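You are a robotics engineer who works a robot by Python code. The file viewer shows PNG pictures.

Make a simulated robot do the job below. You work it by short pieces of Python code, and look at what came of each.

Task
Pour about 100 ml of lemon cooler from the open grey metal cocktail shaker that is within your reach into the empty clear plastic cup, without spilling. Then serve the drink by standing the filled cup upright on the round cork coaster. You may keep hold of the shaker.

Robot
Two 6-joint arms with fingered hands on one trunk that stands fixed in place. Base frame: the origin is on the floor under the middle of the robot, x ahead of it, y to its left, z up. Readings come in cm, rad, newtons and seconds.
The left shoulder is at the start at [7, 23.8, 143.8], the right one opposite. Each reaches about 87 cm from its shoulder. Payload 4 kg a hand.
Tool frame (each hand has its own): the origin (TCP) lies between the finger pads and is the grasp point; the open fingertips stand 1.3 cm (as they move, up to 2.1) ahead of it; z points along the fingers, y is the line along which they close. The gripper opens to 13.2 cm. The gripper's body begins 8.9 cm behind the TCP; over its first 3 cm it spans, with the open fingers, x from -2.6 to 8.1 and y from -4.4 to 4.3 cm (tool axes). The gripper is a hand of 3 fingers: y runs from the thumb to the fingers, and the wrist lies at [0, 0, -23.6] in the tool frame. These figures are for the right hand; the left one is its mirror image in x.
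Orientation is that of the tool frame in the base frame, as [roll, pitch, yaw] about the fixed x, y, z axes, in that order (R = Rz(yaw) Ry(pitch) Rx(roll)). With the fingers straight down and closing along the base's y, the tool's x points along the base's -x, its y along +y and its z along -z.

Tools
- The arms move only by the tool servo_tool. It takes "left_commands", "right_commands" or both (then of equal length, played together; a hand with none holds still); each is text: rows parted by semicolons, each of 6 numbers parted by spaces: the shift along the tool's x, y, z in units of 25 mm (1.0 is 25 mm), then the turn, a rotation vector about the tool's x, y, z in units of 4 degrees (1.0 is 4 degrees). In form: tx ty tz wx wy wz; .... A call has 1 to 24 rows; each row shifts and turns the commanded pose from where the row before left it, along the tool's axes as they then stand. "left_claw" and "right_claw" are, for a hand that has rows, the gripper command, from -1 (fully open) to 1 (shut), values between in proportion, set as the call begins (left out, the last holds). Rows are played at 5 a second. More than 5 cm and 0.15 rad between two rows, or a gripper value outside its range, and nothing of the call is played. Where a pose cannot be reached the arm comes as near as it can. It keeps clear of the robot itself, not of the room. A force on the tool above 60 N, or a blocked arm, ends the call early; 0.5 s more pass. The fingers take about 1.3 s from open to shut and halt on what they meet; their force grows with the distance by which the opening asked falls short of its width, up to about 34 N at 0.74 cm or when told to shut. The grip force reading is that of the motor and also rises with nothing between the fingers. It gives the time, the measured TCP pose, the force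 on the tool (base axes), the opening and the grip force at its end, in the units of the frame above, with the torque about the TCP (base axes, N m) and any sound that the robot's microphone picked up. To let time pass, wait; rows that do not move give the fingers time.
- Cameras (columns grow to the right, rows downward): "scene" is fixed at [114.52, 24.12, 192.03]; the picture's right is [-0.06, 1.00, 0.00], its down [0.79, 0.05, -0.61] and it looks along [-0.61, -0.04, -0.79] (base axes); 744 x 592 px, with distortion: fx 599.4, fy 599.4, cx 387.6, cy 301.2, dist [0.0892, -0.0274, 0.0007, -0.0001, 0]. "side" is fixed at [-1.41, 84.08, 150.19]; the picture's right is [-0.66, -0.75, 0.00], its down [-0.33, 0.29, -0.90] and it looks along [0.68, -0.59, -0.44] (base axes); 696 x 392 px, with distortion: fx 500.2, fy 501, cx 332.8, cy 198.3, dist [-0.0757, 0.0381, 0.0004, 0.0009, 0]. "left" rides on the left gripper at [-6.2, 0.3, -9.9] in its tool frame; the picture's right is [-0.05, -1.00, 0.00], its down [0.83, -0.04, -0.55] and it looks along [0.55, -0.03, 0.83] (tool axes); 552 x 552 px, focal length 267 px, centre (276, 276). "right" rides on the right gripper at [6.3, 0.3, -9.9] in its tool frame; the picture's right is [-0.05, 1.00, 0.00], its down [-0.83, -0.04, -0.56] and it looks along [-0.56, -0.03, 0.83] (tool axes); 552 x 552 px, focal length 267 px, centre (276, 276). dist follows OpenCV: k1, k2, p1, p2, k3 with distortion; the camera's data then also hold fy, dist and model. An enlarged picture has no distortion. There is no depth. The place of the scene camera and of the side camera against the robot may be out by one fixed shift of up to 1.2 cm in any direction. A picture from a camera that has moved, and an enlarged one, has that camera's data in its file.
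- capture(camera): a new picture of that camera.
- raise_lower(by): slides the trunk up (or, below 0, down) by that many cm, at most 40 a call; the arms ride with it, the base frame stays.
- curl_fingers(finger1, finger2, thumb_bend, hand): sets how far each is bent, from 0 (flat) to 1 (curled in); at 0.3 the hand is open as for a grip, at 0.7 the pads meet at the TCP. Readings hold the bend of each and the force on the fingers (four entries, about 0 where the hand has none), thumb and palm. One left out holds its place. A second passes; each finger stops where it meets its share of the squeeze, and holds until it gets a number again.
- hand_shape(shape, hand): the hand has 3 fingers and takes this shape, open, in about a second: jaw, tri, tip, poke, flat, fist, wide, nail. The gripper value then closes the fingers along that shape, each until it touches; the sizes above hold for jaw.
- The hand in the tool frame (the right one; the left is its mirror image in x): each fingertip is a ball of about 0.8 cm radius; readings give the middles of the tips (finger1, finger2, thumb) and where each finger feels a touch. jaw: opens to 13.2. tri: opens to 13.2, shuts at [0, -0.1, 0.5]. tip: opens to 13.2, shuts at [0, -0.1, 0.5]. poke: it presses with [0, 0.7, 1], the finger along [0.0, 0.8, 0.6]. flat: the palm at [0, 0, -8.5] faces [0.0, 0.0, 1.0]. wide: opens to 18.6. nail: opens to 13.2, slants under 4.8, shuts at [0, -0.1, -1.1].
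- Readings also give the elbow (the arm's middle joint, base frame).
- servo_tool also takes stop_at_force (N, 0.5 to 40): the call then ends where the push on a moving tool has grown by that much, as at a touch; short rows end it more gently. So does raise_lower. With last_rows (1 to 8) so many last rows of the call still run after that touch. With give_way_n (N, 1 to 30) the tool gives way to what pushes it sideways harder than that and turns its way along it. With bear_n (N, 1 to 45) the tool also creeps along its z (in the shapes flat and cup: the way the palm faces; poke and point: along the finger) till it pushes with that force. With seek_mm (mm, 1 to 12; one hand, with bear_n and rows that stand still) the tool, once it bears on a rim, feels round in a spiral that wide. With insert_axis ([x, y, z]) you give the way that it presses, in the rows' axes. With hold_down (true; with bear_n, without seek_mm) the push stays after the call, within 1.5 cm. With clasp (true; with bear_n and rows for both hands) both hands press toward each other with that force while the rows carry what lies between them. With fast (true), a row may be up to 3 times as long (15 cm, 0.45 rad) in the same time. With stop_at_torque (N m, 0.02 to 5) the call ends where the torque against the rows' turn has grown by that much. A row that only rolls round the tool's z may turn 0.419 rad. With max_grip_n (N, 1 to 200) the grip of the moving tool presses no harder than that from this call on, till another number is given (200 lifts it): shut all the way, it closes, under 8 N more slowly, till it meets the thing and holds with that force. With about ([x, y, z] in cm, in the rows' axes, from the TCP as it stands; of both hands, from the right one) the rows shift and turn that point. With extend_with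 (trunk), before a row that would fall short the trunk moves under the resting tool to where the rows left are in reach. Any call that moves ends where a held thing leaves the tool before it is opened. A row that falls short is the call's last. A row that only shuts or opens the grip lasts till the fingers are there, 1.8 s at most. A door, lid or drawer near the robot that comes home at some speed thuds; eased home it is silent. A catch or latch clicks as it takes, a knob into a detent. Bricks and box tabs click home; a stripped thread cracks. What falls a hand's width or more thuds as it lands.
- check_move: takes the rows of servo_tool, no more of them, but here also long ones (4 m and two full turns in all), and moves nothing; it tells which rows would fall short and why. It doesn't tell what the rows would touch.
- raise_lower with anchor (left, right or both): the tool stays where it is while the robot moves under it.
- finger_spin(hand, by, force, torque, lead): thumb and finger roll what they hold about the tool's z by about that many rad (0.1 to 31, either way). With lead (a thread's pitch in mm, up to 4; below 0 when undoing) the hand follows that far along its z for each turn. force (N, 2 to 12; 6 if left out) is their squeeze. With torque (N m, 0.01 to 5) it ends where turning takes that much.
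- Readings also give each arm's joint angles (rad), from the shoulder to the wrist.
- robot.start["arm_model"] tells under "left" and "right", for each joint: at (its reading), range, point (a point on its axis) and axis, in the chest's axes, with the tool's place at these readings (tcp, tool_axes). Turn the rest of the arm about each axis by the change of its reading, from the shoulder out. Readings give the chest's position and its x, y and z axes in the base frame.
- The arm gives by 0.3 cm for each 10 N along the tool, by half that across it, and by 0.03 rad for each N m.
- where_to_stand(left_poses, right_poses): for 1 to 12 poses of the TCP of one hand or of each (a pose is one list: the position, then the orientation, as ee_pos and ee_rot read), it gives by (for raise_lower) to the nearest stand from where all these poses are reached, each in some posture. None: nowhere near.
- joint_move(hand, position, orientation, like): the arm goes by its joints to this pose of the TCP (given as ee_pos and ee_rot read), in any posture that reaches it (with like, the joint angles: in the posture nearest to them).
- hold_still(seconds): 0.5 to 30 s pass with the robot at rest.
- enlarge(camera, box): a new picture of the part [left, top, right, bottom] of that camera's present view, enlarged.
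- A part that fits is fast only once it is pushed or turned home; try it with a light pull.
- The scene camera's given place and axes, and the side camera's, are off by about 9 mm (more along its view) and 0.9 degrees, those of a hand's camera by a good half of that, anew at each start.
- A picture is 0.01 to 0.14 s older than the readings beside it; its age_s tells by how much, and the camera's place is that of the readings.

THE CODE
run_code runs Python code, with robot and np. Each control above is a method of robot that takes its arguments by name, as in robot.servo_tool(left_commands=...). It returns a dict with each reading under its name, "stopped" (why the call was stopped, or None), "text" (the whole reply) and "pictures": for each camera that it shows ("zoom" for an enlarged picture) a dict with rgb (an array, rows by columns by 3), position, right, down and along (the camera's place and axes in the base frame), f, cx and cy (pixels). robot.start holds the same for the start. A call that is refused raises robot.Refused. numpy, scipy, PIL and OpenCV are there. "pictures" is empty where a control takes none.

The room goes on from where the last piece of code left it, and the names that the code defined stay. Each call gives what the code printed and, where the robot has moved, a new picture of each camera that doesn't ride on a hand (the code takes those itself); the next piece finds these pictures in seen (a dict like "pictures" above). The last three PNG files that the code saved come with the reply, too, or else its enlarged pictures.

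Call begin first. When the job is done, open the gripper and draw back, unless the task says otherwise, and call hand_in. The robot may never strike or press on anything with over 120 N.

Request:
begin()

```text
The code runs in /workdir/runs/start0.
time: 0.0
left_ee_pos: [38.83, 48.58, 139.27]
left_ee_rot: [-3.14, -0.001, 3.14]
left_force: [0.1, -0.5, -0.3]
left_wrist_torque: [0.0, -0.01, 0.02]
left_opening: 13.19
left_grasp_force: 0.0
left_shape: jaw
left_bend: [0.3, 0.3, 0.3]
left_finger forces: [0.0, 0.1, 0.0, 0.0, 0.1, 0.0]
left_fingertips: [[-1.24, 7.44, 0.56], [1.18, 7.44, 0.47], [-0.07, -7.5, 0.38]]
left_joint angles: [0.182, 2.066, 0.0, 1.792, -1.051, 1.642, -1.375]
left_elbow: [7.36, 52.12, 159.45]
right_ee_pos: [65.68, -23.66, 116.06]
right_ee_rot: [-3.14, 0.0, 3.141]
right_force: [0.2, 0.6, -0.2]
right_wrist_torque: [-0.01, -0.02, 0.03]
right_opening: 13.2
right_grasp_force: 0.1
right_shape: jaw
right_bend: [0.3, 0.3, 0.3]
right_finger forces: [0.1, 0.0, 0.1, 0.1, 0.0, 0.0]
right_fingertips: [[1.19, 7.42, 0.48], [-1.16, 7.37, 0.56], [0.0, -7.46, 0.46]]
right_joint angles: [0.997, 0.0, 0.0, 1.019, 0.0, -2.014, -1.571]
right_elbow: [35.3, -23.98, 128.86]
trunk travel left (down, up): [-88.4, 5.6]
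chest position: [0.41, 0.19, 143.85]
chest axes: [[1.0, 0.0, -0.0027], [0.0, 1.0, -0.0011], [0.0027, 0.0011, 1.0]]
at 0 s; pictures: scene, side
```

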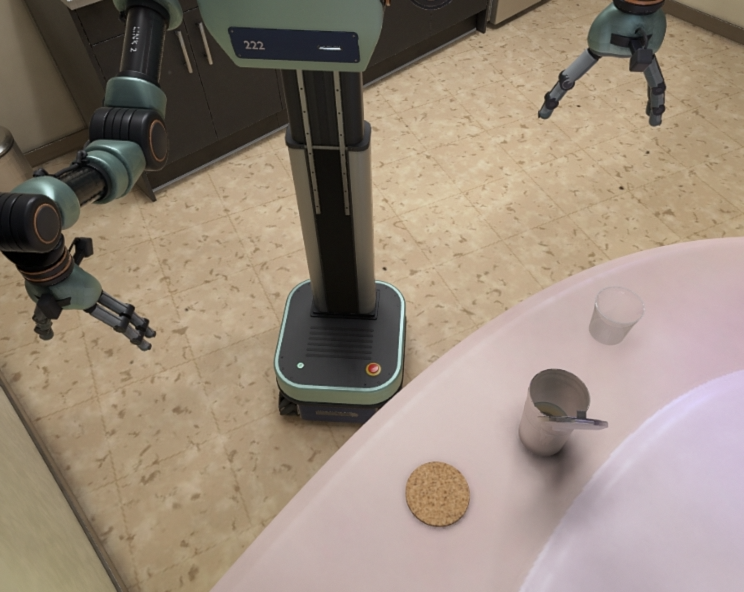

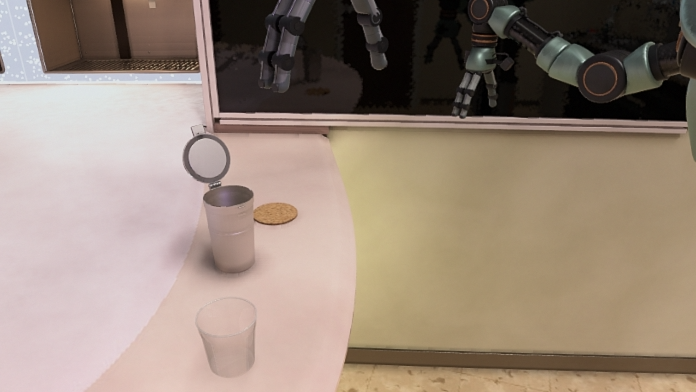

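```python
import json
print(robot.start.keys())
print(robot.start['arm_model'])
for k,v in robot.start['pictures'].items():
    print(k,{a:b for a,b in v.items() if a!='rgb'})
from PIL import Image
def save(p,name):
    Image.fromarray(np.asarray(p['rgb']).astype(np.uint8)).save(name)
r=robot.enlarge(camera='scene',box=[490,340,640,480]); save(r['pictures']['zoom'],'a.png'); z1=r['pictures']['zoom']
print({a:b for a,b in z1.items() if a!='rgb'})
r=robot.enlarge(camera='side',box=[150,110,320,290]); save(r['pictures']['zoom'],'b.png'); z2=r['pictures']['zoom']
r=robot.enlarge(camera='side',box=[170,280,290,392]); save(r['pictures']['zoom'],'c.png'); z3=r['pictures']['zoom']
```

```text
dict_keys(['stopped', 'text', 'time', 'left_ee_pos', 'left_ee_rot', 'left_force', 'left_wrist_torque', 'left_opening', 'left_grasp_force', 'left_shape', 'left_bend', 'left_finger forces', 'left_fingertips', 'left_joint angles', 'left_elbow', 'right_ee_pos', 'right_ee_rot', 'right_force', 'right_wrist_torque', 'right_opening', 'right_grasp_force', 'right_shape', 'right_bend', 'right_finger forces', 'right_fingertips', 'right_joint angles', 'right_elbow', 'trunk travel left (down, up)', 'chest position', 'chest axes', 'pictures', 'arm_model'])
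{'left': {'at': [0.18117, 2.06595, 0.0, 1.79315, -1.05139, 1.64183, -1.37514], 'range': [[-1.15192, 2.96706], [-0.40143, 2.56563], [0.0, 0.0], [0.03491, 2.51327], [-2.86234, 2.86234], [-2.00713, 2.00713], [-3.00197, 3.00197]], 'point': [[6.61, 16.64, 0.08], [6.61, 23.62, 0.09], [5.78, 32.07, 4.59], [6.77, 51.8, 15.64], [17.04, 52.41, 17.88], [38.02, 48.25, 19.49], [38.05, 48.26, 13.99]], 'axis': [[0.0, -1.0, -0.0011], [0.9832, -0.0002, 0.1827], [0.0, 0.0, 0.0], [0.1608, 0.476, -0.8646], [-0.9781, 0.1941, -0.0751], [0.1945, 0.9809, 0.0021], [-0.0044, -0.0013, 1.0]], 'slides': [False, False, False, False, False, False, False], 'tcp': [38.13, 48.28, -4.14], 'tool_axes': [[-1.0, 0.0001, -0.0044], [0.0001, 1.0, 0.0013], [0.0044, 0.0013, -1.0]]}, 'right': {'at': [0.99728, 0.0, 0.0, 1.01857, -0.00017, -2.01428, -1.57097], 'range': [[-1.15192, 2.96706], [-0.40143, 2.56563], [0.0, 0.0], [0.03491, 2.51327], [-2.86234, 2.86234], [-2.00713, 2.00713], [-3.00197, 3.00197]], 'point': [[6.61, -16.94, 0.04], [6.61, -23.92, 0.04], [14.7, -23.91, -5.16], [35.2, -23.9, -14.77], [45.6, -23.9, -13.09], [64.93, -23.91, -3.81], [64.96, -23.91, -9.31]], 'axis': [[0.0, -1.0, -0.0011], [-0.5404, 0.0009, -0.8414], [0.0, 0.0, 0.0], [0.0001, -1.0, -0.0011], [0.9014, -0.0004, 0.4329], [-0.0001, -1.0, -0.0009], [0.0043, 0.0008, -1.0]], 'slides': [False, False, False, False, False, False, False], 'tcp': [65.03, -23.89, -27.44], 'tool_axes': [[-1.0, -0.0002, -0.0043], [-0.0002, 1.0, 0.0008], [0.0043, 0.0008, -1.0]]}}
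scene {'position': array([114.52,  24.12, 192.03]), 'right': array([-0.0596,  0.9982,  0.    ]), 'down': array([ 0.7916,  0.0472, -0.6092]), 'along': array([-0.6082, -0.0363, -0.793 ]), 'f': 599.4, 'cx': 387.6, 'cy': 301.2, 'fy': 599.4, 'dist': array([ 0.0892, -0.0274,  0.0007, -0.0001,  0.    ]), 'model': 'radial', 'age_s': 0.092}
right {'position': array([ 59.41, -23.42, 125.93]), 'right': array([ 0.0512,  0.9987, -0.0023]), 'down': array([ 0.8319, -0.0414,  0.5534]), 'along': array([ 0.5526, -0.0302, -0.8329]), 'f': 266.6, 'cx': 276.0, 'cy': 276.0, 'age_s': 0.081}
left {'position': array([ 45.27,  48.97, 149.21]), 'right': array([ 0.0523, -0.9987,  0.0016]), 'down': array([-0.8308, -0.0426,  0.5549]), 'along': array([-0.5541, -0.0303, -0.8319]), 'f': 266.6, 'cx': 276.0, 'cy': 276.0, 'age_s': 0.108}
side {'position': array([ -1.41,  84.08, 150.19]), 'right': array([-0.6573, -0.7536,  0.    ]), 'down': array([-0.3304,  0.2882, -0.8988]), 'along': array([ 0.6773, -0.5908, -0.4384]), 'f': 500.2, 'cx': 332.8, 'cy': 198.3, 'fy': 501.0, 'dist': array([-0.0757,  0.0381,  0.0004,  0.0009,  0.    ]), 'model': 'radial', 'age_s': 0.104}
{'position': array([114.52,  24.12, 192.03]), 'right': array([-0.0596,  0.9982,  0.    ]), 'down': array([ 0.7916,  0.0472, -0.6092]), 'along': array([-0.6082, -0.0363, -0.793 ]), 'f': 2549.1, 'cx': -372.5, 'cy': -162.5, 'age_s': 0.092}
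at 0 s; pictures: a.png, b.png, c.png
```

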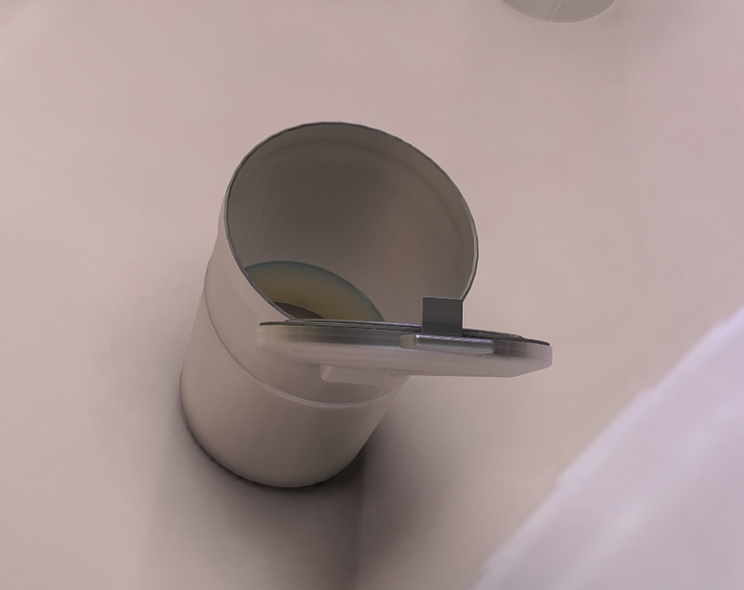

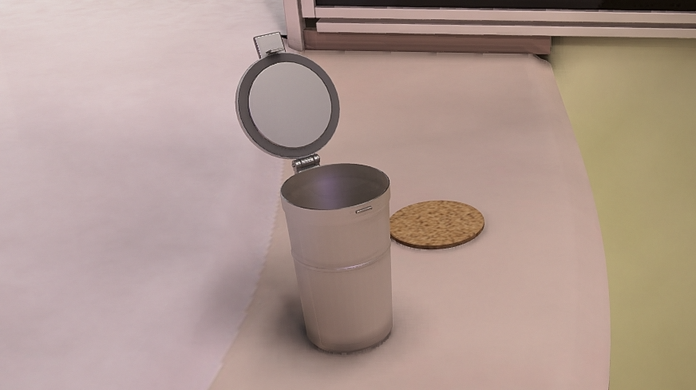

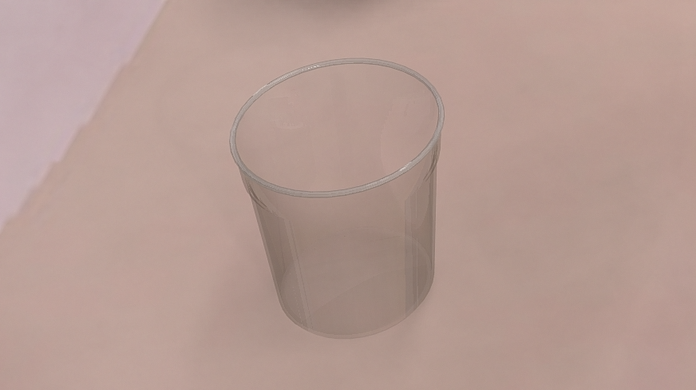

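```python
import cv2
from scipy.spatial.transform import Rotation as Rot
from scipy.optimize import least_squares
def ray(p,u,v):
    f=p['f']; fy=p.get('fy',f)
    if 'dist' in p and p['dist'] is not None:
        K=np.array([[f,0,p['cx']],[0,fy,p['cy']],[0,0,1.]])
        x,y=cv2.undistortPoints(np.array([[[u,v]]],float),K,np.array(p['dist'],float))[0,0]
    else:
        x,y=(u-p['cx'])/f,(v-p['cy'])/fy
    d=np.array(p['along'])+x*np.array(p['right'])+y*np.array(p['down'])
    return np.array(p['position'],float),d/np.linalg.norm(d)
def proj(p,P):
    P=np.atleast_2d(P)-np.array(p['position'])
    x=P@np.array(p['right']);y=P@np.array(p['down']);z=P@np.array(p['along'])
    x=x/z;y=y/z
    if 'dist' in p and p['dist'] is not None:
        k1,k2,p1,p2,k3=p['dist'];r2=x*x+y*y;g=1+k1*r2+k2*r2*r2+k3*r2**3
        x,y=x*g+2*p1*x*y+p2*(r2+2*x*x),y*g+p1*(r2+2*y*y)+2*p2*x*y
    return np.stack([p['cx']+p['f']*x,p['cy']+p.get('fy',p['f'])*y],1)
def tri(*obs):
    A=np.zeros((3,3));b=np.zeros(3)
    rs=[ray(*o) for o in obs]
    for o,d in rs:
        M=np.eye(3)-np.outer(d,d);A+=M;b+=M@o
    P=np.linalg.solve(A,b)
    return P,[float(np.linalg.norm(np.cross(P-o,d))) for o,d in rs]
def onz(p,u,v,z):
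    o,d=ray(p,u,v);return o+d*(z-o[2])/d[2]
S=robot.start['pictures']
print('coaster',tri((S['scene'],437.5,493.5),(S['side'],275.5,212.5)))
print('shaker rim',tri((z1,351,225),(z2,335,186)))
print('cup rim',tri((S['scene'],619,305),(z3,337,128)))
r=robot.enlarge(camera='scene',box=[570,270,670,360]); save(r['pictures']['zoom'],'a.png'); z4=r['pictures']['zoom']
r=robot.enlarge(camera='scene',box=[385,445,490,540]); save(r['pictures']['zoom'],'b.png'); z5=r['pictures']['zoom']
r=robot.capture(camera='left'); save(r['pictures']['left'],'c.png'); l0=r['pictures']['left']
```

```text
coaster (array([80.38060041, 29.70396329, 99.17863749]), [0.1852030945959533, 0.18520309459596837])
shaker rim (array([ 69.22284938,  46.74772034, 112.69349248]), [0.16285828239786646, 0.16285828239785768])
cup rim (array([ 47.59732761,  60.59794313, 107.03764255]), [0.32088863398744516, 0.32088863398744827])
at 0 s; pictures: a.png, b.png, c.png
```

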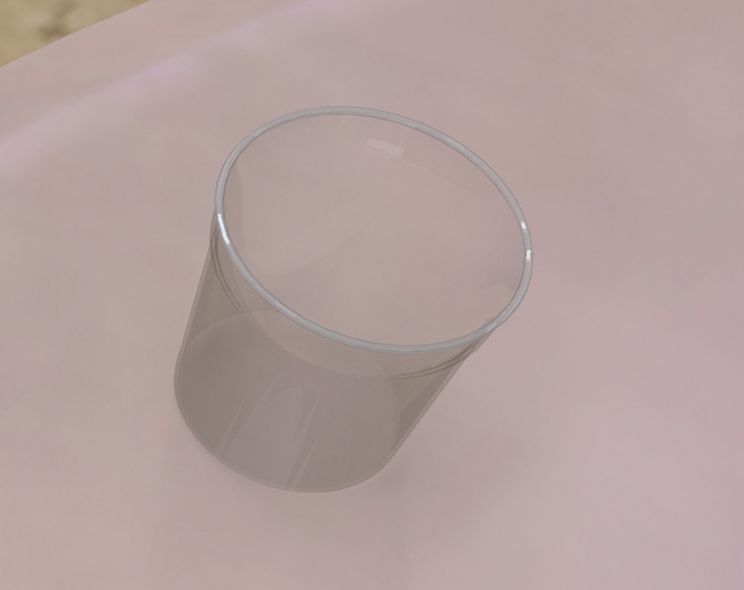

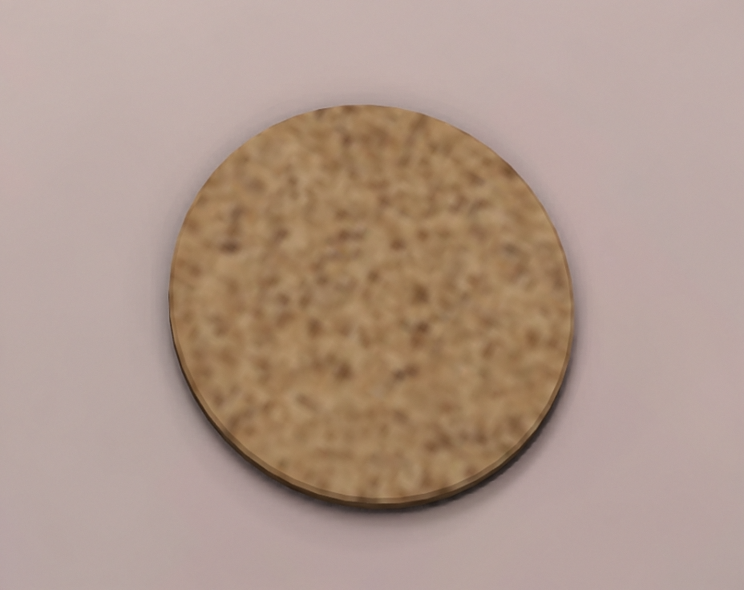

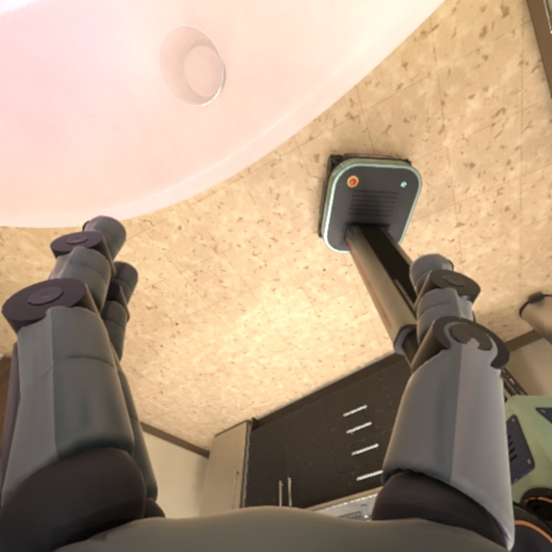

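```python
def fitcirc(obs,x0,fixz=None):
    def res(x):
        out=[]
        z=x[2] if fixz is None else fixz
        for p,pts in obs:
            for u,v in pts:
                P=onz(p,u,v,z); out.append(np.hypot(P[0]-x[0],P[1]-x[1])-x[3])
        if fixz is not None: out.append(x[2]-fixz)
        return out
    s=least_squares(res,x0);return s.x.round(2),np.std(s.fun).round(3)
cr4=[(216,200),(240,140),(290,112),(345,106),(420,122),(490,170),(528,230),(533,265),(500,325),(450,347),(400,352),(330,338),(260,297),(225,250)]
cr3=[(230,143),(245,103),(290,72),(355,58),(410,69),(440,95),(445,118),(432,150),(390,180),(320,197),(270,190),(240,168)]
cb4=[(174,380),(190,430),(240,473),(310,492),(360,483),(395,452)]
cb3=[(280,300),(300,326),(345,338),(390,329),(420,308),(434,280)]
sr1=[(225,205),(240,165),(280,132),(330,122),(390,137),(440,175),(472,220),(478,255),(468,295),(260,295),(232,250)]
sr2=[(281,191),(300,173),(345,163),(378,169),(390,183),(375,199),(330,210),(295,205)]
sb1=[(180,385),(190,432),(230,472),(285,488),(330,478),(362,450)]
sb2=[(308,337),(325,350),(345,352),(375,345),(393,328)]
co5=[(169,295),(185,205),(250,135),(360,104),(470,137),(545,215),(573,310),(545,415),(470,480),(385,499),(280,475),(200,390)]
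co2=[(389,224),(405,207),(440,200),(470,206),(485,220),(470,238),(435,246),(400,239)]
print('cup rim',fitcirc([(z4,cr4),(z3,cr3)],[47,60,107,4]))
print('cup base',fitcirc([(z4,cb4),(z3,cb3)],[47,60,99,3]))
print('sh rim',fitcirc([(z1,sr1),(z2,sr2)],[69,47,112,4]))
print('sh base',fitcirc([(z1,sb1),(z2,sb2)],[69,47,99,3]))
print('coaster',fitcirc([(z5,co5),(z2,co2)],[80,30,99,5]))
print('lid tab',tri((z1,442,298),(z2,269,38)))
print('hinge',tri((z1,357,375),(z2,306,161)))
print('lid centre',tri((z1,403,340),(z2,289,104)))
```

```text
cup rim (array([ 47.62,  60.59, 107.22,   4.16]), np.float64(0.277))
cup base (array([47.59, 60.57, 99.32,  3.29]), np.float64(0.319))
sh rim (array([ 69.35,  46.7 , 112.66,   4.33]), np.float64(0.18))
sh base (array([69.37, 46.72, 99.11,  3.76]), np.float64(0.188))
coaster (array([80.25, 29.75, 99.21,  4.97]), np.float64(0.105))
lid tab (array([ 77.60000034,  46.51425391, 123.04936233]), [0.16709237131298973, 0.1670923713129925])
hinge (array([ 74.99785602,  46.22025477, 112.77639462]), [0.22683304664966544, 0.22683304664965934])
lid centre (array([ 76.15727102,  46.50810267, 117.677425  ]), [0.15710861099367512, 0.15710861099370144])
at 0 s; pictures: none, as the robot has not moved
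```

```python
AM=robot.start['arm_model']['left']
def fk(q,chest,full=False):
    R=np.eye(3);t=np.zeros(3);pts=[]
    for i in range(7):
        p=np.array(AM['point'][i]);a=np.array(AM['axis'][i])
        pts.append(R@p+t)
        if np.linalg.norm(a)<.5: continue
        Ri=Rot.from_rotvec(a/np.linalg.norm(a)*(q[i]-AM['at'][i])).as_matrix()
        t=t+R@(p-Ri@p);R=R@Ri
    P=R@np.array(AM['tcp'])+t+chest;Rt=R@np.array(AM['tool_axes']).T
    return (P,Rt,[p+chest for p in pts]) if full else (P,Rt)
lo=np.array([r[0] for r in AM['range']]);hi=np.array([r[1] for r in AM['range']]);lo[2]=-1e-6;hi[2]=1e-6
def ik(P,R,chest,q0):
    def res(q):
        p,r=fk(q,chest);return np.r_[(p-P),20*Rot.from_matrix(r@R.T).as_rotvec()]
    s=least_squares(res,np.clip(q0,lo+1e-7,hi-1e-7),bounds=(lo,hi));return s.x,np.linalg.norm(s.fun)
def ori(yaw,pitch):
    a,b=np.radians([yaw,pitch]);z=np.array([np.cos(b)*np.cos(a),np.cos(b)*np.sin(a),-np.sin(b)]);y=np.array([-np.sin(a),np.cos(a),0]);return np.stack([np.cross(y,z),y,z],1)
def rpy(R): return Rot.from_matrix(R).as_euler('xyz')
np.set_printoptions(precision=2,suppress=True,linewidth=160)
print('edge',[onz(S['scene'],u,v,99)[:2] for u,v in [(210,590),(290,495),(380,405),(470,335),(560,283),(650,250),(740,238)]])
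print('edge side',[onz(S['side'],u,v,99)[:2] for u,v in [(330,140),(348,200),(356,270),(350,340),(338,390)]])
print('inner',[onz(S['scene'],u,v,99)[:2] for u,v in [(522,590),(570,500),(640,425),(740,372)]])
print('inner side',[onz(S['side'],u,v,99)[:2] for u,v in [(200,210),(180,275),(140,335),(85,390)]])
for u,v in [(245,266),(290,260),(340,275),(385,320)]:
    for z in np.arange(112,99,-.05):
        P=onz(z1,u,v,z);rr=3.65+(z-99.1)/13.6*.5
        if z<111 and np.hypot(P[0]-69.35,P[1]-46.7)>rr: print('level',z);break
rng=np.random.default_rng(0)
def allik(P,R,chest,n=25):
    sols=[]
    for i in range(n):
        q,e=ik(P,R,chest,lo+(hi-lo)*rng.random(7))
        if e<.05 and not any(np.abs(q-s).max()<.05 for s in sols): sols.append(q)
    return sols
for cz in [143.85,130]:
  ch=np.array([.41,.19,cz])
  for name,P,R in [('sh',[70.5,47,106],ori(10,10)),('cup',[48.5,61.5,104],ori(42,20)),('coa',[81,30,104.5],ori(10,20))]:
    for q in allik(np.array(P),R,ch,12): print(cz,name,q,fk(q,ch,True)[2][3])
```

```text
edge [array([95.63, -1.96]), array([81.97,  6.99]), array([65.76, 19.9 ]), array([50.21, 35.74]), array([36.56, 53.83]), array([26.65, 73.02]), array([22.32, 91.69])]
edge side [array([108.96, -11.05]), array([74.68, 13.03]), array([52.69, 31.33]), array([39.94, 44.63]), array([33.95, 52.34])]
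inner [array([93.11, 41.76]), array([80.  , 50.19]), array([66.57, 63.32]), array([55.07, 82.38])]
inner side [array([92.74, 41.44]), array([72.11, 56.24]), array([61.38, 68.03]), array([55.66, 77.97])]
level 102.90000000000052
level 103.1500000000005
level 103.35000000000049
level 103.60000000000048
143.85 cup [-0.37  0.83 -0.    1.7   2.59  0.79  0.05] [  2.13  47.43 122.63]
143.85 coa [ 0.63  0.04  0.    0.8  -0.54 -0.26  2.18] [ 28.3   25.16 119.83]
143.85 coa [ 0.63  0.04 -0.    0.8   2.61  0.25 -0.96] [ 28.3   25.15 119.83]
130 sh [ 0.24  0.58 -0.    1.58  0.18 -0.46  1.97] [ 16.38  41.41 104.82]
130 coa [ 0.62  0.05  0.    1.25 -0.19 -0.67  1.81] [ 28.17  25.51 105.89]
at 0 s; pictures: none, as the robot has not moved
```

```python
r=robot.hold_still(seconds=2); print(r['text']); print(repr(r['left_force']),repr(r['left_ee_pos']))
q0=np.array(r['left_joint angles'])
ch=np.array([.41,.19,143.85])
for P,R in [([58,46,135],ori(5,25))]:
    sols=allik(np.array(P),R,ch,30)
    for q in sols:
        print(q)
        for s in np.linspace(0,1,6):
            p,_,pts=fk(q0+(q-q0)*s,ch,True);print('   ',p,pts[3],pts[5])
```

```text
time: 2.0
left_ee_pos: [38.83, 48.6, 139.26]
left_ee_rot: [-3.139, -0.001, 3.14]
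left_force: [-0.9, 0.1, -0.1]
left_mean force: [0.15, -0.05, 0.11]
left_wrist_torque: [-0.04, 0.0, 0.01]
left_opening: 13.19
left_grasp_force: 0.0
left_shape: jaw
left_bend: [0.3, 0.3, 0.3]
left_finger forces: [0.1, 0.0, 0.0, 0.0, 0.0, 0.0]
left_fingertips: [[-1.24, 7.44, 0.56], [1.18, 7.44, 0.47], [-0.07, -7.5, 0.38]]
left_joint angles: [0.18, 2.066, 0.0, 1.791, -1.051, 1.642, -1.377]
left_elbow: [7.36, 52.12, 159.45]
right_ee_pos: [65.64, -23.65, 116.07]
right_ee_rot: [-3.14, 0.0, 3.141]
right_force: [0.5, -0.5, -0.3]
right_mean force: [0.03, 0.05, -0.16]
right_wrist_torque: [0.01, 0.0, -0.01]
right_opening: 13.2
right_grasp_force: 0.1
right_shape: jaw
right_bend: [0.3, 0.3, 0.3]
right_finger forces: [0.0, 0.1, 0.1, 0.1, 0.0, 0.0]
right_fingertips: [[1.19, 7.42, 0.48], [-1.16, 7.37, 0.56], [0.0, -7.46, 0.46]]
right_joint angles: [0.997, 0.0, 0.0, 1.019, -0.002, -2.016, -1.571]
right_elbow: [35.25, -23.65, 128.92]
trunk travel left (down, up): [-88.4, 5.6]
chest position: [0.41, 0.19, 143.85]
chest axes: [[1.0, 0.0, -0.0027], [0.0, 1.0, -0.001], [0.0027, 0.001, 1.0]]
[-0.9, 0.1, -0.1] [38.83, 48.6, 139.26]
at 2 s; pictures: scene, side
```

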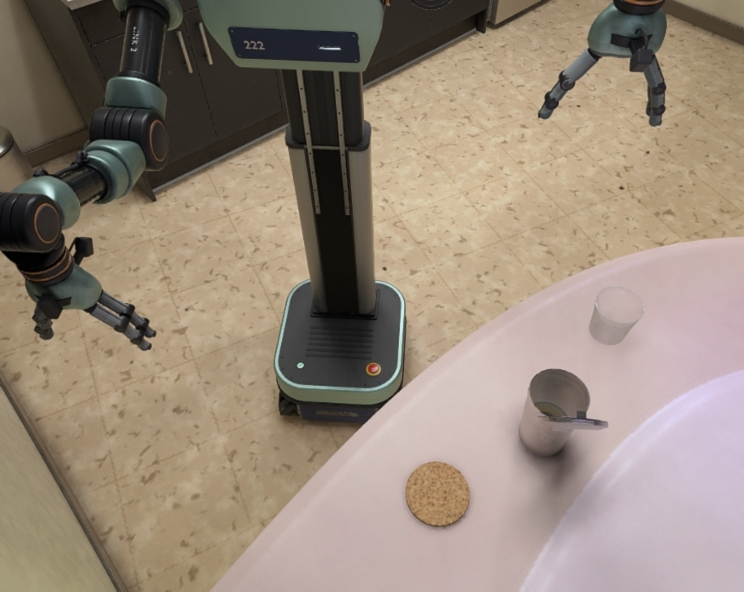

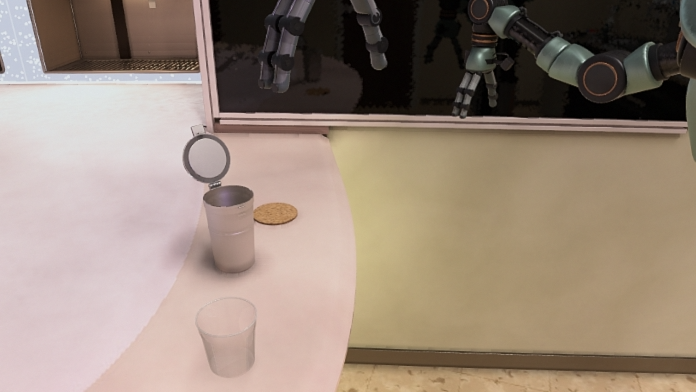

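```python
IDX=[0,1,3,4,5,6]
def ik(P,R,chest,q0):
    def full(x):
        q=np.zeros(7);q[IDX]=x;return q
    def res(x):
        p,r=fk(full(x),chest);return np.r_[(p-P),20*Rot.from_matrix(r@R.T).as_rotvec()]
    s=least_squares(res,np.clip(np.array(q0)[IDX],lo[IDX]+1e-4,hi[IDX]-1e-4),bounds=(lo[IDX],hi[IDX]),max_nfev=60);return full(s.x),np.linalg.norm(s.fun)
for P,R in [([58,46,135],ori(5,25))]:
    sols=allik(np.array(P),R,ch,20)
    for q in sols:
        print(q)
        for s in np.linspace(0,1,6):
            p,_,pts=fk(q0+(q-q0)*s,ch,True);print('   ',p,pts[3],pts[5])
for cz in [135,128,121]:
  c=np.array([.41,.19,cz])
  Rp=Rot.from_rotvec(ori(30,0)[:,2]*np.radians(78)).as_matrix()
  for name,P,R in [('sh',[70.5,47,105],ori(3,10)),('pour0',[43,69.5,110],ori(30,10)),('pour',[43,69.5,111],Rp@ori(30,10)),('cup',[48.5,61.5,104],ori(42,20)),('coa',[81,30,104.5],ori(10,20))]:
    q,e=ik(np.array(P),R,c,[.24,.58,0,1.58,.18,-.46,1.97]); print(cz,name,q,round(e,2),fk(q,c,True)[2][3])
```

```text
135 sh [ 0.22  0.57  0.    1.39  0.74 -0.25  1.38] 0.0 [ 15.92  41.12 109.46]
135 pour0 [-0.33  1.15  0.    1.8  -0.32 -1.11  3.  ] 11.52 [  5.66  53.11 121.84]
135 pour [-0.95  1.57  0.    1.75 -0.71 -1.34  2.77] 3.59 [  8.79  55.86 132.71]
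135 cup [-0.31  1.    0.    1.9  -0.28 -1.1   3.  ] 2.74 [  4.57  50.81 117.75]
135 coa [ 0.6   0.05  0.    1.14 -0.24 -0.54  1.87] 0.0 [ 27.54  25.39 110.34]
128 sh [ 0.24  0.66  0.    1.55  0.56 -0.4   1.67] 0.0 [ 16.02  43.55 104.31]
128 pour0 [-0.25  1.26  0.    1.89 -0.22 -1.28  3.  ] 12.74 [  7.48  54.33 117.88]
128 pour [-0.79  1.57  0.    1.82 -0.62 -1.44  2.61] 7.1 [  9.13  55.86 126.  ]
128 cup [-0.26  1.16  0.    2.01 -0.13 -1.28  3.  ] 3.88 [  6.66  53.2  114.97]
128 coa [ 0.64  0.05  0.    1.29 -0.18 -0.73  1.8 ] 0.0 [ 28.57  25.55 104.25]
121 sh [ 0.31  0.75  0.    1.66  0.55 -0.56  1.78] 0.0 [17.02 45.63 99.65]
121 pour0 [-0.13  1.41  0.    1.94 -0.01 -1.4   3.  ] 13.63 [  9.35  55.47 115.79]
121 pour [-0.54  1.57  0.    1.91 -0.43 -1.5   2.33] 9.9 [  9.59  55.86 119.59]
121 cup [-0.15  1.33  0.    2.08  0.07 -1.42  3.  ] 4.81 [  8.8   54.9  112.97]
121 coa [ 0.72  0.06  0.    1.38 -0.15 -0.9   1.75] 0.0 [30.46 25.66 99.11]
at 2 s; pictures: none, as the robot has not moved
```

```python
AX=[np.array(a)/max(np.linalg.norm(a),1e-9) for a in AM['axis']];PT=[np.array(p) for p in AM['point']]
def rod(a,t):
    K=np.array([[0,-a[2],a[1]],[a[2],0,-a[0]],[-a[1],a[0],0]]);return np.eye(3)+np.sin(t)*K+(1-np.cos(t))*K@K
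TA=np.array(AM['tool_axes']).T;TCP0=np.array(AM['tcp'])
def fkj(q,chest):
    R=np.eye(3);t=np.zeros(3);ax=[];pt=[]
    for i in IDX:
        ax.append(R@AX[i]);pt.append(R@PT[i]+t+chest)
        Ri=rod(AX[i],q[i]-AM['at'][i]);t=t+R@(PT[i]-Ri@PT[i]);R=R@Ri
    P=R@TCP0+t+chest;ax=np.array(ax);pt=np.array(pt)
    return P,R@TA,np.vstack([np.cross(ax,P-pt).T,20*ax.T]),pt
def ikn(P,R,chest,q0,it=40):
    q=np.array(q0,float)
    for k in range(it):
        p,r,J,pt=fkj(q,chest);e=np.r_[P-p,20*Rot.from_matrix(R@r.T).as_rotvec()]
        if np.linalg.norm(e)<.01:break
        d=J.T@np.linalg.solve(J@J.T+.3*np.eye(6),e);d*=min(1,.4/np.abs(d).max());q[IDX]+=d
    return q,np.linalg.norm(e),pt
def marg(q): return min((q-lo)[IDX].min(),(hi-q)[IDX].min())
def wrap(a): return (a+np.pi)%(2*np.pi)-np.pi
def branches(P,R,c):
    out=[]
    for s in [[0,.7,0,1.4,0,-.8,2],[0,.7,0,1.4,2.5,.8,-.5]]:
        q,e,pt=ikn(np.array(P,float),R,c,s)
        if e<.05:
            q=wrap(q);q2=q.copy();q2[4]=wrap(q[4]+np.pi);q2[5]=-q[5];q2[6]=wrap(q[6]+np.pi)
            return sorted([q,q2],key=lambda a:a[5]),pt
    return None,None
CUP=np.array([47.6,60.6,99.])
for cz in [149,141,134]:
  c=np.array([.41,.19,cz])
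  for sgn in [1,-1]:
    for yaw in [0,20,40,60]:
      R0=ori(yaw,10);s=f'{cz} sgn{sgn} yaw{yaw}'
      for th,off,z in [(0,12,108),(78,10,112)]:
        P=CUP+sgn*off*R0[:,1];P[2]=z
        R=Rot.from_rotvec(ori(yaw,0)[:,2]*np.radians(sgn*th)).as_matrix()@R0
        b,pt=branches(P,R,c)
        s+='  |  '+('none' if b is None else f'{b[0][IDX]} {b[1][4:]}')
      print(s)
```

```text
149 sgn1 yaw0  |  [ 0.15  0.89  0.37  2.84 -1.02 -0.54] [-0.3   1.02  2.6 ]  |  [-0.33  0.98  1.   -2.59 -0.66 -2.39] [0.56 0.66 0.76]
149 sgn1 yaw20  |  [-0.51  1.01  1.16 -2.08 -0.52 -1.41] [1.06 0.52 1.73]  |  [-0.57  1.01  1.39 -1.49 -0.69  2.94] [ 1.65  0.69 -0.21]
149 sgn1 yaw40  |  [-0.65  0.98  1.5  -1.11 -0.75 -2.3 ] [2.03 0.75 0.84]  |  [-0.53  0.88  1.6  -1.04 -0.97  2.38] [ 2.1   0.97 -0.76]
149 sgn1 yaw60  |  [-0.53  0.79  1.67 -0.86 -1.09 -2.71] [2.28 1.09 0.43]  |  [-0.35  0.65  1.65 -0.99 -1.27  2.06] [ 2.15  1.27 -1.08]
149 sgn-1 yaw0  |  [-0.58  0.85  1.64 -2.15 -0.36 -1.72] [0.99 0.36 1.42]  |  [-0.58  0.97  1.5  -2.56 -0.62  0.14] [ 0.59  0.62 -3.  ]
149 sgn-1 yaw20  |  [-0.37  0.59  1.68 -1.2  -0.41 -2.85] [1.94 0.41 0.3 ]  |  [-0.46  0.78  1.64 -1.81 -0.43 -0.73] [1.33 0.43 2.41]
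149 sgn-1 yaw40  |  [-0.12  0.36  1.55 -1.09 -0.68  3.13] [ 2.05  0.68 -0.01]  |  [-0.25  0.54  1.62 -1.29 -0.57 -1.46] [1.85 0.57 1.69]
149 sgn-1 yaw60  |  [ 0.18  0.24  1.25 -1.21 -0.96 -3.11] [1.93 0.96 0.03]  |  [ 0.    0.36  1.45 -1.26 -0.83 -1.66] [1.88 0.83 1.48]
141 sgn1 yaw0  |  [-0.38  1.17  0.95 -2.86 -0.73 -0.62] [0.29 0.73 2.52]  |  [-0.85  1.44  1.31 -1.71 -0.83 -2.73] [1.43 0.83 0.41]
141 sgn1 yaw20  |  none  |  none
141 sgn1 yaw40  |  none  |  none
141 sgn1 yaw60  |  [-0.78  1.25  1.93 -0.51 -1.38 -2.54] [2.63 1.38 0.6 ]  |  [-0.46  0.92  1.9  -0.73 -1.48  2.02] [ 2.42  1.48 -1.12]
141 sgn-1 yaw0  |  [-1.04  1.57  1.9  -1.3  -0.9  -1.99] [1.84 0.9  1.15]  |  none
141 sgn-1 yaw20  |  [-0.47  0.85  1.94 -0.81 -0.62 -3.02] [2.33 0.62 0.12]  |  [-0.68  1.2   1.89 -1.25 -0.7  -0.95] [1.89 0.7  2.19]
141 sgn-1 yaw40  |  [-0.15  0.48  1.81 -0.79 -0.84  2.88] [ 2.35  0.84 -0.26]  |  [-0.31  0.74  1.88 -0.91 -0.73 -1.69] [2.24 0.73 1.45]
141 sgn-1 yaw60  |  [ 0.15  0.3   1.53 -1.01 -1.07  2.91] [ 2.13  1.07 -0.23]  |  [-0.02  0.46  1.71 -0.99 -0.95 -1.93] [2.15 0.95 1.21]
134 sgn1 yaw0  |  none  |  none
134 sgn1 yaw20  |  none  |  none
134 sgn1 yaw40  |  none  |  none
134 sgn1 yaw60  |  none  |  none
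134 sgn-1 yaw0  |  none  |  none
134 sgn-1 yaw20  |  [-0.64  1.33  2.12 -0.64 -0.93 -2.75] [2.51 0.93 0.39]  |  none
134 sgn-1 yaw40  |  [-0.13  0.61  1.99 -0.59 -1.01  2.77] [ 2.55  1.01 -0.38]  |  [-0.36  1.02  2.05 -0.66 -0.93 -1.69] [2.48 0.93 1.45]
134 sgn-1 yaw60  |  [ 0.18  0.35  1.71 -0.87 -1.19  2.72] [ 2.27  1.19 -0.42]  |  [ 0.    0.57  1.88 -0.79 -1.07 -2.1 ] [2.35 1.07 1.04]
at 2 s; pictures: none, as the robot has not moved
```

```python
SH=np.array([69.35,46.7,99.])
for cz in [149,144,139,134]:
  c=np.array([.41,.19,cz])
  for name,P,R in [('look',[62,44,130],ori(20,30)),('look2',[62,44,120],ori(15,15)),('pre',[59,45,108],ori(10,10)),('sh',[70.5,47,105],ori(10,10)),('sh20',[70.5,47,105],ori(20,10)),('shup',[70.5,47,110],ori(10,10)),('mid',[62,48,110],ori(25,10)),('cuppre',[41,53,108],ori(45,20)),('cup',[48.5,61.5,104],ori(45,20)),('cupup',[48.5,61.5,110],ori(45,20)),('m2',[55,40,110],ori(25,20)),('coa',[81,30,104.5],ori(20,20)),('coa',[81,30,104.5],ori(35,20))]:
    b,pt=branches(P,R,c)
    print(cz,name,'none' if b is None else f'{b[0][IDX]} {b[1][4:]} elbow {pt[2]}')
```

```text
149 look [ 0.26  0.68  2.02  0.22 -1.29  2.15] [-2.92  1.29 -0.99] elbow [ 16.33  44.03 125.84]
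149 look2 [-0.05  0.59  1.87 -0.15 -0.63  2.34] [ 2.99  0.63 -0.8 ] elbow [  8.7   41.66 122.36]
149 pre [-0.16  0.49  1.53 -1.17 -0.15 -3.02] [1.97 0.15 0.12] elbow [  5.65  38.91 120.7 ]
149 sh [ 0.33  0.36  0.88  3.09 -0.16 -1.18] [-0.05  0.16  1.97] elbow [ 19.59  35.09 121.69]
149 sh20 [ 0.33  0.29  0.92 -1.91 -0.2  -2.48] [1.24 0.2  0.66] elbow [ 19.93  32.92 121.05]
149 shup [ 0.26  0.41  1.13  0.27 -0.03  1.7 ] [-2.87  0.03 -1.45] elbow [ 17.42  36.56 121.43]
149 mid [-0.01  0.39  1.49 -0.93 -0.41  2.95] [ 2.21  0.41 -0.2 ] elbow [  9.75  36.07 119.46]
149 cuppre [-0.57  0.64  1.97 -0.76 -0.99 -3.09] [2.38 0.99 0.06] elbow [ -4.28  43.05 125.89]
149 cup [-0.26  0.64  1.52 -0.72 -0.72 -3.09] [2.42 0.72 0.05] elbow [  3.39  43.08 123.56]
149 cupup [-0.34  0.81  1.72 -0.52 -0.87 -3.13] [2.62 0.87 0.01] elbow [  2.54  47.15 127.39]
149 m2 [-0.22  0.27  1.88 -0.58 -0.67  2.49] [ 2.56  0.67 -0.65] elbow [  3.25  32.48 118.32]
149 coa none
149 coa none
144 look [ 0.38  0.71  2.05  0.28 -1.42  2.13] [-2.86  1.42 -1.02] elbow [ 18.76  44.75 122.65]
144 look2 [-0.02  0.69  1.97 -0.06 -0.75  2.34] [ 3.08  0.75 -0.8 ] elbow [  9.61  44.13 119.26]
144 pre [-0.2   0.59  1.7  -0.63 -0.26  2.81] [ 2.51  0.26 -0.33] elbow [  4.83  41.55 117.32]
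144 sh [ 0.26  0.41  1.13  0.27 -0.03  1.7 ] [-2.87  0.03 -1.45] elbow [ 17.42  36.56 116.43]
144 sh20 [ 0.27  0.33  1.16 -0.98 -0.22  2.9 ] [ 2.16  0.22 -0.24] elbow [ 18.02  34.13 115.66]
144 shup [ 0.22  0.46  1.32  0.11 -0.18  1.92] [-3.03  0.18 -1.22] elbow [ 16.38  38.14 116.84]
144 mid [-0.03  0.46  1.65 -0.66 -0.52  2.72] [ 2.48  0.52 -0.42] elbow [  9.25  38.01 115.29]
144 cuppre [-0.64  0.85  2.13 -0.61 -1.16 -3.04] [2.53 1.16 0.1 ] elbow [ -3.05  47.98 125.37]
144 cup [-0.33  0.78  1.69 -0.55 -0.84 -3.13] [2.59 0.84 0.01] elbow [  2.59  46.42 121.62]
144 cupup [-0.42  1.02  1.86 -0.37 -1.   -3.07] [2.77 1.   0.08] elbow [  3.03  51.13 127.54]
144 m2 [-0.21  0.33  2.03 -0.46 -0.81  2.41] [ 2.68  0.81 -0.74] elbow [  3.69  34.28 113.84]
144 coa [ 0.68 -0.02  0.7  -1.1  -0.39  2.75] [ 2.04  0.39 -0.39] elbow [ 29.64  23.05 121.21]
144 coa none
139 look [ 0.52  0.71  2.05  0.33 -1.54  2.08] [-2.81  1.54 -1.06] elbow [ 21.66  44.73 119.49]
139 look2 [ 0.04  0.78  2.05  0.04 -0.87  2.35] [-3.1   0.87 -0.79] elbow [ 10.93  46.47 116.57]
139 pre [-0.22  0.7   1.84 -0.42 -0.39  2.71] [ 2.72  0.39 -0.43] elbow [  4.71  44.6  114.63]
139 sh [ 0.22  0.46  1.32  0.11 -0.18  1.92] [-3.03  0.18 -1.22] elbow [ 16.38  38.14 111.84]
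139 sh20 [ 0.24  0.37  1.34 -0.54 -0.34  2.49] [ 2.6   0.34 -0.65] elbow [ 17.2   35.42 110.85]
139 shup [ 0.22  0.52  1.46  0.13 -0.33  1.95] [-3.01  0.33 -1.19] elbow [ 16.09  39.78 112.66]
139 mid [-0.02  0.53  1.79 -0.49 -0.64  2.6 ] [ 2.66  0.64 -0.54] elbow [  9.4   40.16 111.47]
139 cuppre [-0.76  1.27  2.27 -0.41 -1.39 -2.78] [2.73 1.39 0.36] elbow [  2.69  54.44 130.19]
139 cup [-0.4   0.97  1.84 -0.4  -0.97 -3.09] [2.74 0.97 0.05] elbow [  2.82  50.29 121.29]
139 cupup [-0.59  1.42  1.98 -0.2  -1.13 -2.77] [2.94 1.13 0.37] elbow [  6.88  55.5  133.49]
139 m2 [-0.17  0.4   2.15 -0.36 -0.96  2.35] [ 2.78  0.96 -0.79] elbow [  4.92  36.41 109.55]
139 coa [ 0.64 -0.03  0.94 -0.78 -0.51  2.39] [ 2.36  0.51 -0.75] elbow [ 28.56  22.98 115.19]
139 coa [ 0.8  -0.11  0.66 -1.24 -0.72  2.9 ] [ 1.9   0.72 -0.24] elbow [ 31.93  20.26 119.02]
134 look [ 0.67  0.68  2.02  0.34 -1.67  2.01] [-2.8   1.67 -1.13] elbow [ 24.97  43.95 116.54]
134 look2 [ 0.12  0.87  2.1   0.15 -0.99  2.35] [-2.99  0.99 -0.79] elbow [ 12.53  48.39 114.05]
134 pre [-0.23  0.85  1.97 -0.31 -0.51  2.74] [ 2.83  0.51 -0.4 ] elbow [  5.2   48.01 112.95]
134 sh [ 0.22  0.52  1.46  0.13 -0.33  1.95] [-3.01  0.33 -1.19] elbow [ 16.09  39.78 107.66]
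134 sh20 [ 0.25  0.42  1.49 -0.33 -0.47  2.32] [ 2.81  0.47 -0.83] elbow [ 17.14  36.78 106.43]
134 shup [ 0.24  0.58  1.58  0.18 -0.46  1.97] [-2.96  0.46 -1.17] elbow [ 16.38  41.41 108.82]
134 mid [ 0.    0.62  1.9  -0.35 -0.77  2.53] [ 2.8   0.77 -0.61] elbow [ 10.11  42.44 108.03]
134 cuppre none
134 cup [-0.52  1.29  1.96 -0.24 -1.1  -2.88] [2.9  1.1  0.26] elbow [  5.22  54.62 124.95]
134 cupup none
134 m2 [-0.11  0.48  2.25 -0.26 -1.12  2.33] [ 2.88  1.12 -0.81] elbow [  6.92  38.78 105.6 ]
134 coa [ 0.64 -0.03  1.1  -0.62 -0.63  2.21] [ 2.52  0.63 -0.94] elbow [ 28.54  22.91 110.18]
134 coa [ 0.76 -0.12  0.87 -1.07 -0.8   2.66] [ 2.07  0.8  -0.48] elbow [ 31.25  19.98 113.25]
at 2 s; pictures: none, as the robot has not moved
```

```python
ch=np.array([.41,.19,143.85])
for P,R in [([58,46,126],ori(40,10)),([56,44,128],ori(45,5))]:
    b,pt=branches(P,R,ch);print(b)
    q=b[1]
    for s in np.linspace(0,1,9):
        p,_,pts=fk(q0+(q-q0)*s,ch,True);print('   ',p,pts[3],pts[5])
```

```text
[array([ 0.1 ,  0.4 ,  0.  ,  2.11, -0.56, -1.17,  2.39]), array([ 0.1 ,  0.4 ,  0.  ,  2.11,  2.59,  1.17, -0.75])]
    [ 38.56  48.51 139.71] [  7.2   51.99 159.49] [ 38.46  48.5  163.34]
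    [ 37.33  35.27 138.6 ] [  8.41  54.53 153.43] [ 39.46  49.54 157.32]
    [ 35.32  27.02 145.42] [  9.57  55.75 146.95] [ 40.27  49.33 151.43]
    [ 34.3   27.18 155.03] [ 10.6   55.59 140.35] [ 40.85  47.99 145.93]
    [ 35.65  34.96 161.37] [ 11.47  54.06 133.9 ] [ 41.17  45.68 141.05]
    [ 39.78  45.86 160.3 ] [ 12.14  51.23 127.88] [ 41.25  42.61 136.94]
    [ 45.97  53.88 151.41] [ 12.6   47.21 122.56] [ 41.1   38.99 133.72]
    [ 52.64  54.34 138.13] [ 12.85  42.18 118.16] [ 40.72  35.06 131.44]
    [ 58.    46.01 126.02] [ 12.89  36.36 114.89] [ 40.17  31.05 130.11]
[array([ 0.09,  0.21,  0.  ,  2.16, -0.81, -1.14,  2.34]), array([ 0.09,  0.21,  0.  ,  2.16,  2.33,  1.14, -0.8 ])]
    [ 38.56  48.51 139.71] [  7.2   51.99 159.49] [ 38.46  48.5  163.34]
    [ 37.52  35.4  137.79] [  8.55  54.75 152.69] [ 39.56  49.53 156.62]
    [ 35.49  26.8  143.75] [  9.82  55.84 145.42] [ 40.4   49.02 150.12]
    [ 34.18  26.18 152.74] [ 10.93  55.21 138.07] [ 40.95  47.15 144.2 ]
    [ 34.99  32.94 158.98] [ 11.82  52.9  131.04] [ 41.18  44.17 139.14]
    [ 38.44  42.93 158.47] [ 12.46  49.03 124.7 ] [ 41.1   40.38 135.13]
    [ 44.01  50.54 150.7 ] [ 12.84  43.8  119.39] [ 40.75  36.11 132.28]
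    [ 50.4   51.31 138.83] [ 12.96  37.5  115.42] [ 40.15  31.67 130.61]
    [ 56.    44.01 128.02] [ 12.84  30.46 112.99] [ 39.35  27.36 130.07]
at 2 s; pictures: none, as the robot has not moved
```

```python
def show(r,extra=()):
    for k in ['stopped','time','left_ee_pos','left_ee_rot','left_force','left_mean force','left_opening','left_grasp_force','left_joint angles','left_elbow','chest position',*extra]:
        if k in r: print(' ',k,r[k],end=';')
    print()
P,R=[58,46,127],ori(40,10)
b,pt=branches(P,R,ch)
try:
    r=robot.joint_move(hand='left',position=P,orientation=rpy(R).tolist(),like=b[1].tolist());show(r)
    r=robot.capture(camera='left'); l1=r['pictures']['left'];save(l1,'a.png')
except robot.Refused as e: print(e)
```

```text
it found no way there; nothing moved
at 2 s; pictures: scene, side
```

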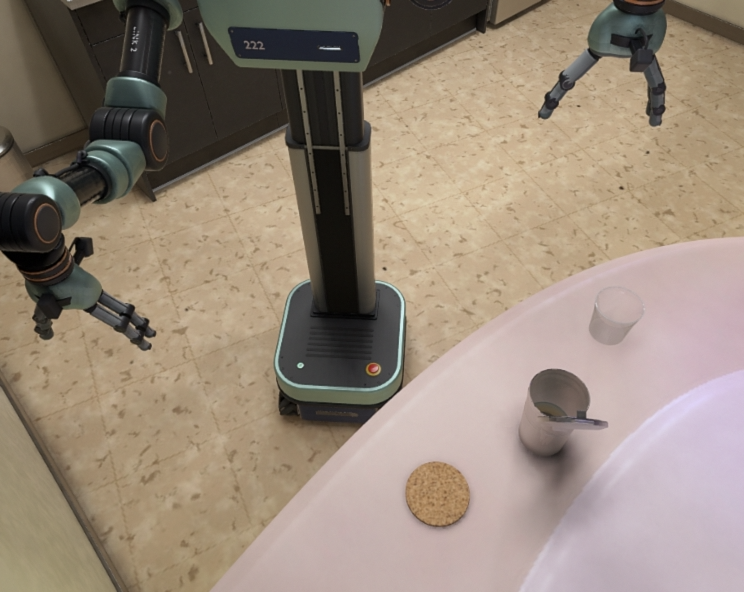

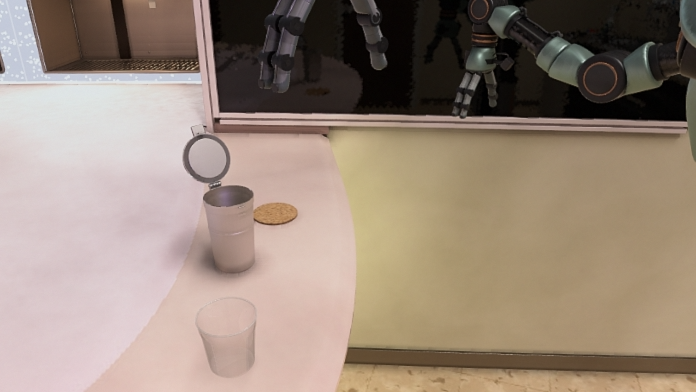

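```python
qa=np.array([0.2,1.1,0,1.9,-1.0,0.45,-1.3]);qb=np.array([0.2,0.7,0,1.95,2.5,0.35,-0.8]);qc=b[1]
for A,B in [(q0,qa),(qa,qb),(qb,qc)]:
    for s in np.linspace(0,1,5):
        p,_,pts=fk(A+(B-A)*s,ch,True);print('   ',p,pts[3],pts[5])
    print()
```

```text
[ 38.56  48.51 139.71] [  7.2   51.99 159.49] [ 38.46  48.5  163.34]
    [ 45.88  42.92 135.52] [  8.46  54.82 152.44] [ 39.45  50.15 157.08]
    [ 52.24  36.99 135.12] [  9.88  55.85 144.93] [ 40.49  50.18 150.82]
    [ 57.25  32.65 137.63] [ 11.38  55.03 137.42] [ 41.5   48.67 144.95]
    [ 60.81  31.08 141.31] [ 12.88  52.39 130.34] [ 42.39  45.81 139.8 ]

    [ 60.81  31.08 141.31] [ 12.88  52.39 130.34] [ 42.39  45.81 139.8 ]
    [ 57.82  29.86 148.93] [ 13.43  50.79 127.61] [ 42.69  44.26 137.88]
    [ 57.93  35.57 153.04] [ 13.96  48.93 125.06] [ 42.94  42.55 136.16]
    [ 61.13  41.36 149.96] [ 14.44  46.82 122.7 ] [ 43.14  40.7  134.64]
    [ 64.89  41.03 142.67] [ 14.88  44.48 120.56] [ 43.3   38.74 133.33]

    [ 64.89  41.03 142.67] [ 14.88  44.48 120.56] [ 43.3   38.74 133.33]
    [ 64.15  43.23 139.8 ] [ 14.63  42.66 118.98] [ 42.66  36.66 132.49]
    [ 62.77  44.95 136.07] [ 14.3   40.74 117.55] [ 41.91  34.68 131.85]
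    [ 60.72  45.93 131.72] [ 13.88  38.72 116.26] [ 41.08  32.8  131.39]
    [ 58.    46.01 127.02] [ 13.4   36.63 115.12] [ 40.17  31.05 131.11]
at 2 s; pictures: none, as the robot has not moved
```

```python
try:
    for q in [qa,qb,qc]:
        p,Rr=fk(q,ch)
        r=robot.joint_move(hand='left',position=p.tolist(),orientation=rpy(Rr).tolist(),like=q.tolist());show(r)
    r=robot.capture(camera='left'); l1=r['pictures']['left'];save(l1,'a.png')
except robot.Refused as e: print(e)
```

```text
stopped None;  time 6.7;  left_ee_pos [60.88, 31.26, 141.38];  left_ee_rot [-1.505, 0.417, -2.22];  left_force [-0.4, -0.8, -1.1];  left_opening 13.19;  left_grasp_force 0.1;  left_joint angles [-0.398, 2.004, 0.0, 1.916, -1.831, -0.653, 0.038];  left_elbow [15.11, 53.15, 155.04];  chest position [0.41, 0.2, 143.85];
it found no way there; nothing moved
at 7 s; pictures: scene, side
```

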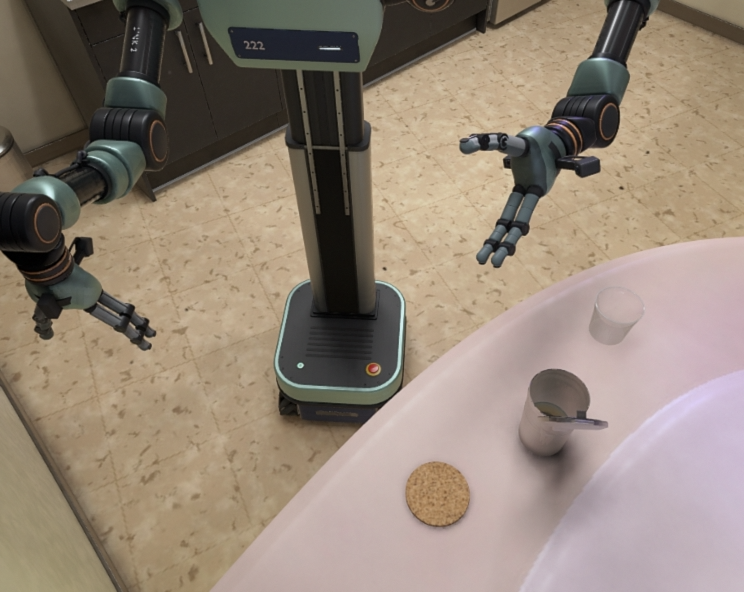

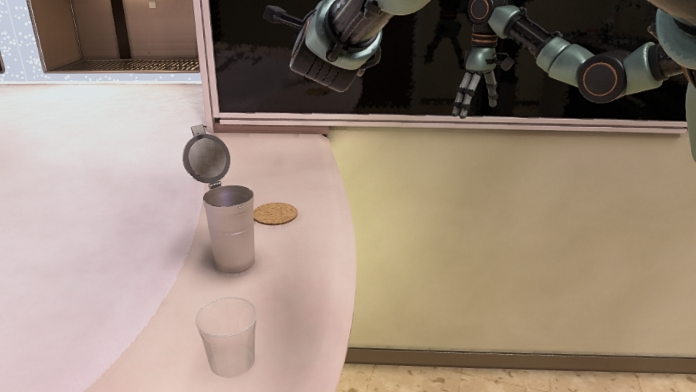

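```python
qn=np.array(r['left_joint angles'])
q1=np.array([0.15,1.0,0,1.9,-1.2,-0.3,0.0])
q2=np.array([0.2,0.7,0,1.95,0.6,0.2,-0.4])
q3=np.array([0.2,0.6,0,1.95,2.4,0.35,-0.8])
for A,B in [(qn,q1),(q1,q2),(q2,q3),(q3,qc)]:
    for s in np.linspace(0,1,6):
        p,_,pts=fk(A+(B-A)*s,ch,True);print('   ',p,pts[3],pts[5])
    print()
```

```text
[ 60.43  31.03 141.85] [ 14.97  52.88 155.23] [ 42.02  45.77 140.36]
    [ 61.22  36.46 144.95] [ 11.97  54.99 150.21] [ 40.95  47.45 139.83]
    [ 61.46  40.9  146.58] [ 10.14  55.84 144.45] [ 40.37  48.19 138.81]
    [ 61.68  43.82 147.08] [  9.65  55.41 138.39] [ 40.43  47.96 137.6 ]
    [ 62.22  44.87 147.08] [ 10.51  53.7  132.52] [ 41.16  46.74 136.53]
    [ 63.15  43.98 147.32] [ 12.61  50.8  127.31] [ 42.47  44.59 135.92]

    [ 63.15  43.98 147.32] [ 12.61  50.8  127.31] [ 42.47  44.59 135.92]
    [ 64.31  41.73 144.48] [ 13.03  49.71 125.8 ] [ 42.64  43.5  135.23]
    [ 64.48  38.38 143.18] [ 13.47  48.53 124.37] [ 42.81  42.37 134.63]
    [ 63.71  35.11 143.69] [ 13.93  47.26 123.01] [ 42.98  41.19 134.11]
    [ 62.31  33.06 145.64] [ 14.4   45.91 121.74] [ 43.15  39.98 133.68]
    [ 60.76  32.9  148.15] [ 14.88  44.48 120.56] [ 43.3   38.73 133.33]

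    [ 60.76  32.9  148.15] [ 14.88  44.48 120.56] [ 43.3   38.73 133.33]
    [ 60.84  34.63 148.5 ] [ 14.96  43.99 120.16] [ 43.36  38.38 133.04]
    [ 61.36  36.6  148.07] [ 15.04  43.49 119.77] [ 43.42  38.01 132.76]
    [ 62.3   38.42 146.75] [ 15.12  42.98 119.38] [ 43.48  37.65 132.49]
    [ 63.54  39.64 144.57] [ 15.2   42.46 119.01] [ 43.53  37.28 132.22]
    [ 64.88  39.9  141.74] [ 15.27  41.93 118.65] [ 43.58  36.9  131.96]

    [ 64.88  39.9  141.74] [ 15.27  41.93 118.65] [ 43.58  36.9  131.96]
    [ 64.24  41.99 139.78] [ 14.96  40.92 117.86] [ 42.98  35.61 131.66]
    [ 63.25  43.75 137.19] [ 14.61  39.88 117.11] [ 42.33  34.38 131.42]
    [ 61.89  45.07 134.11] [ 14.23  38.82 116.4 ] [ 41.65  33.21 131.26]
    [ 60.14  45.84 130.66] [ 13.83  37.74 115.73] [ 40.92  32.1  131.16]
    [ 58.    46.01 127.02] [ 13.4   36.63 115.12] [ 40.17  31.05 131.11]
at 7 s; pictures: none, as the robot has not moved
```

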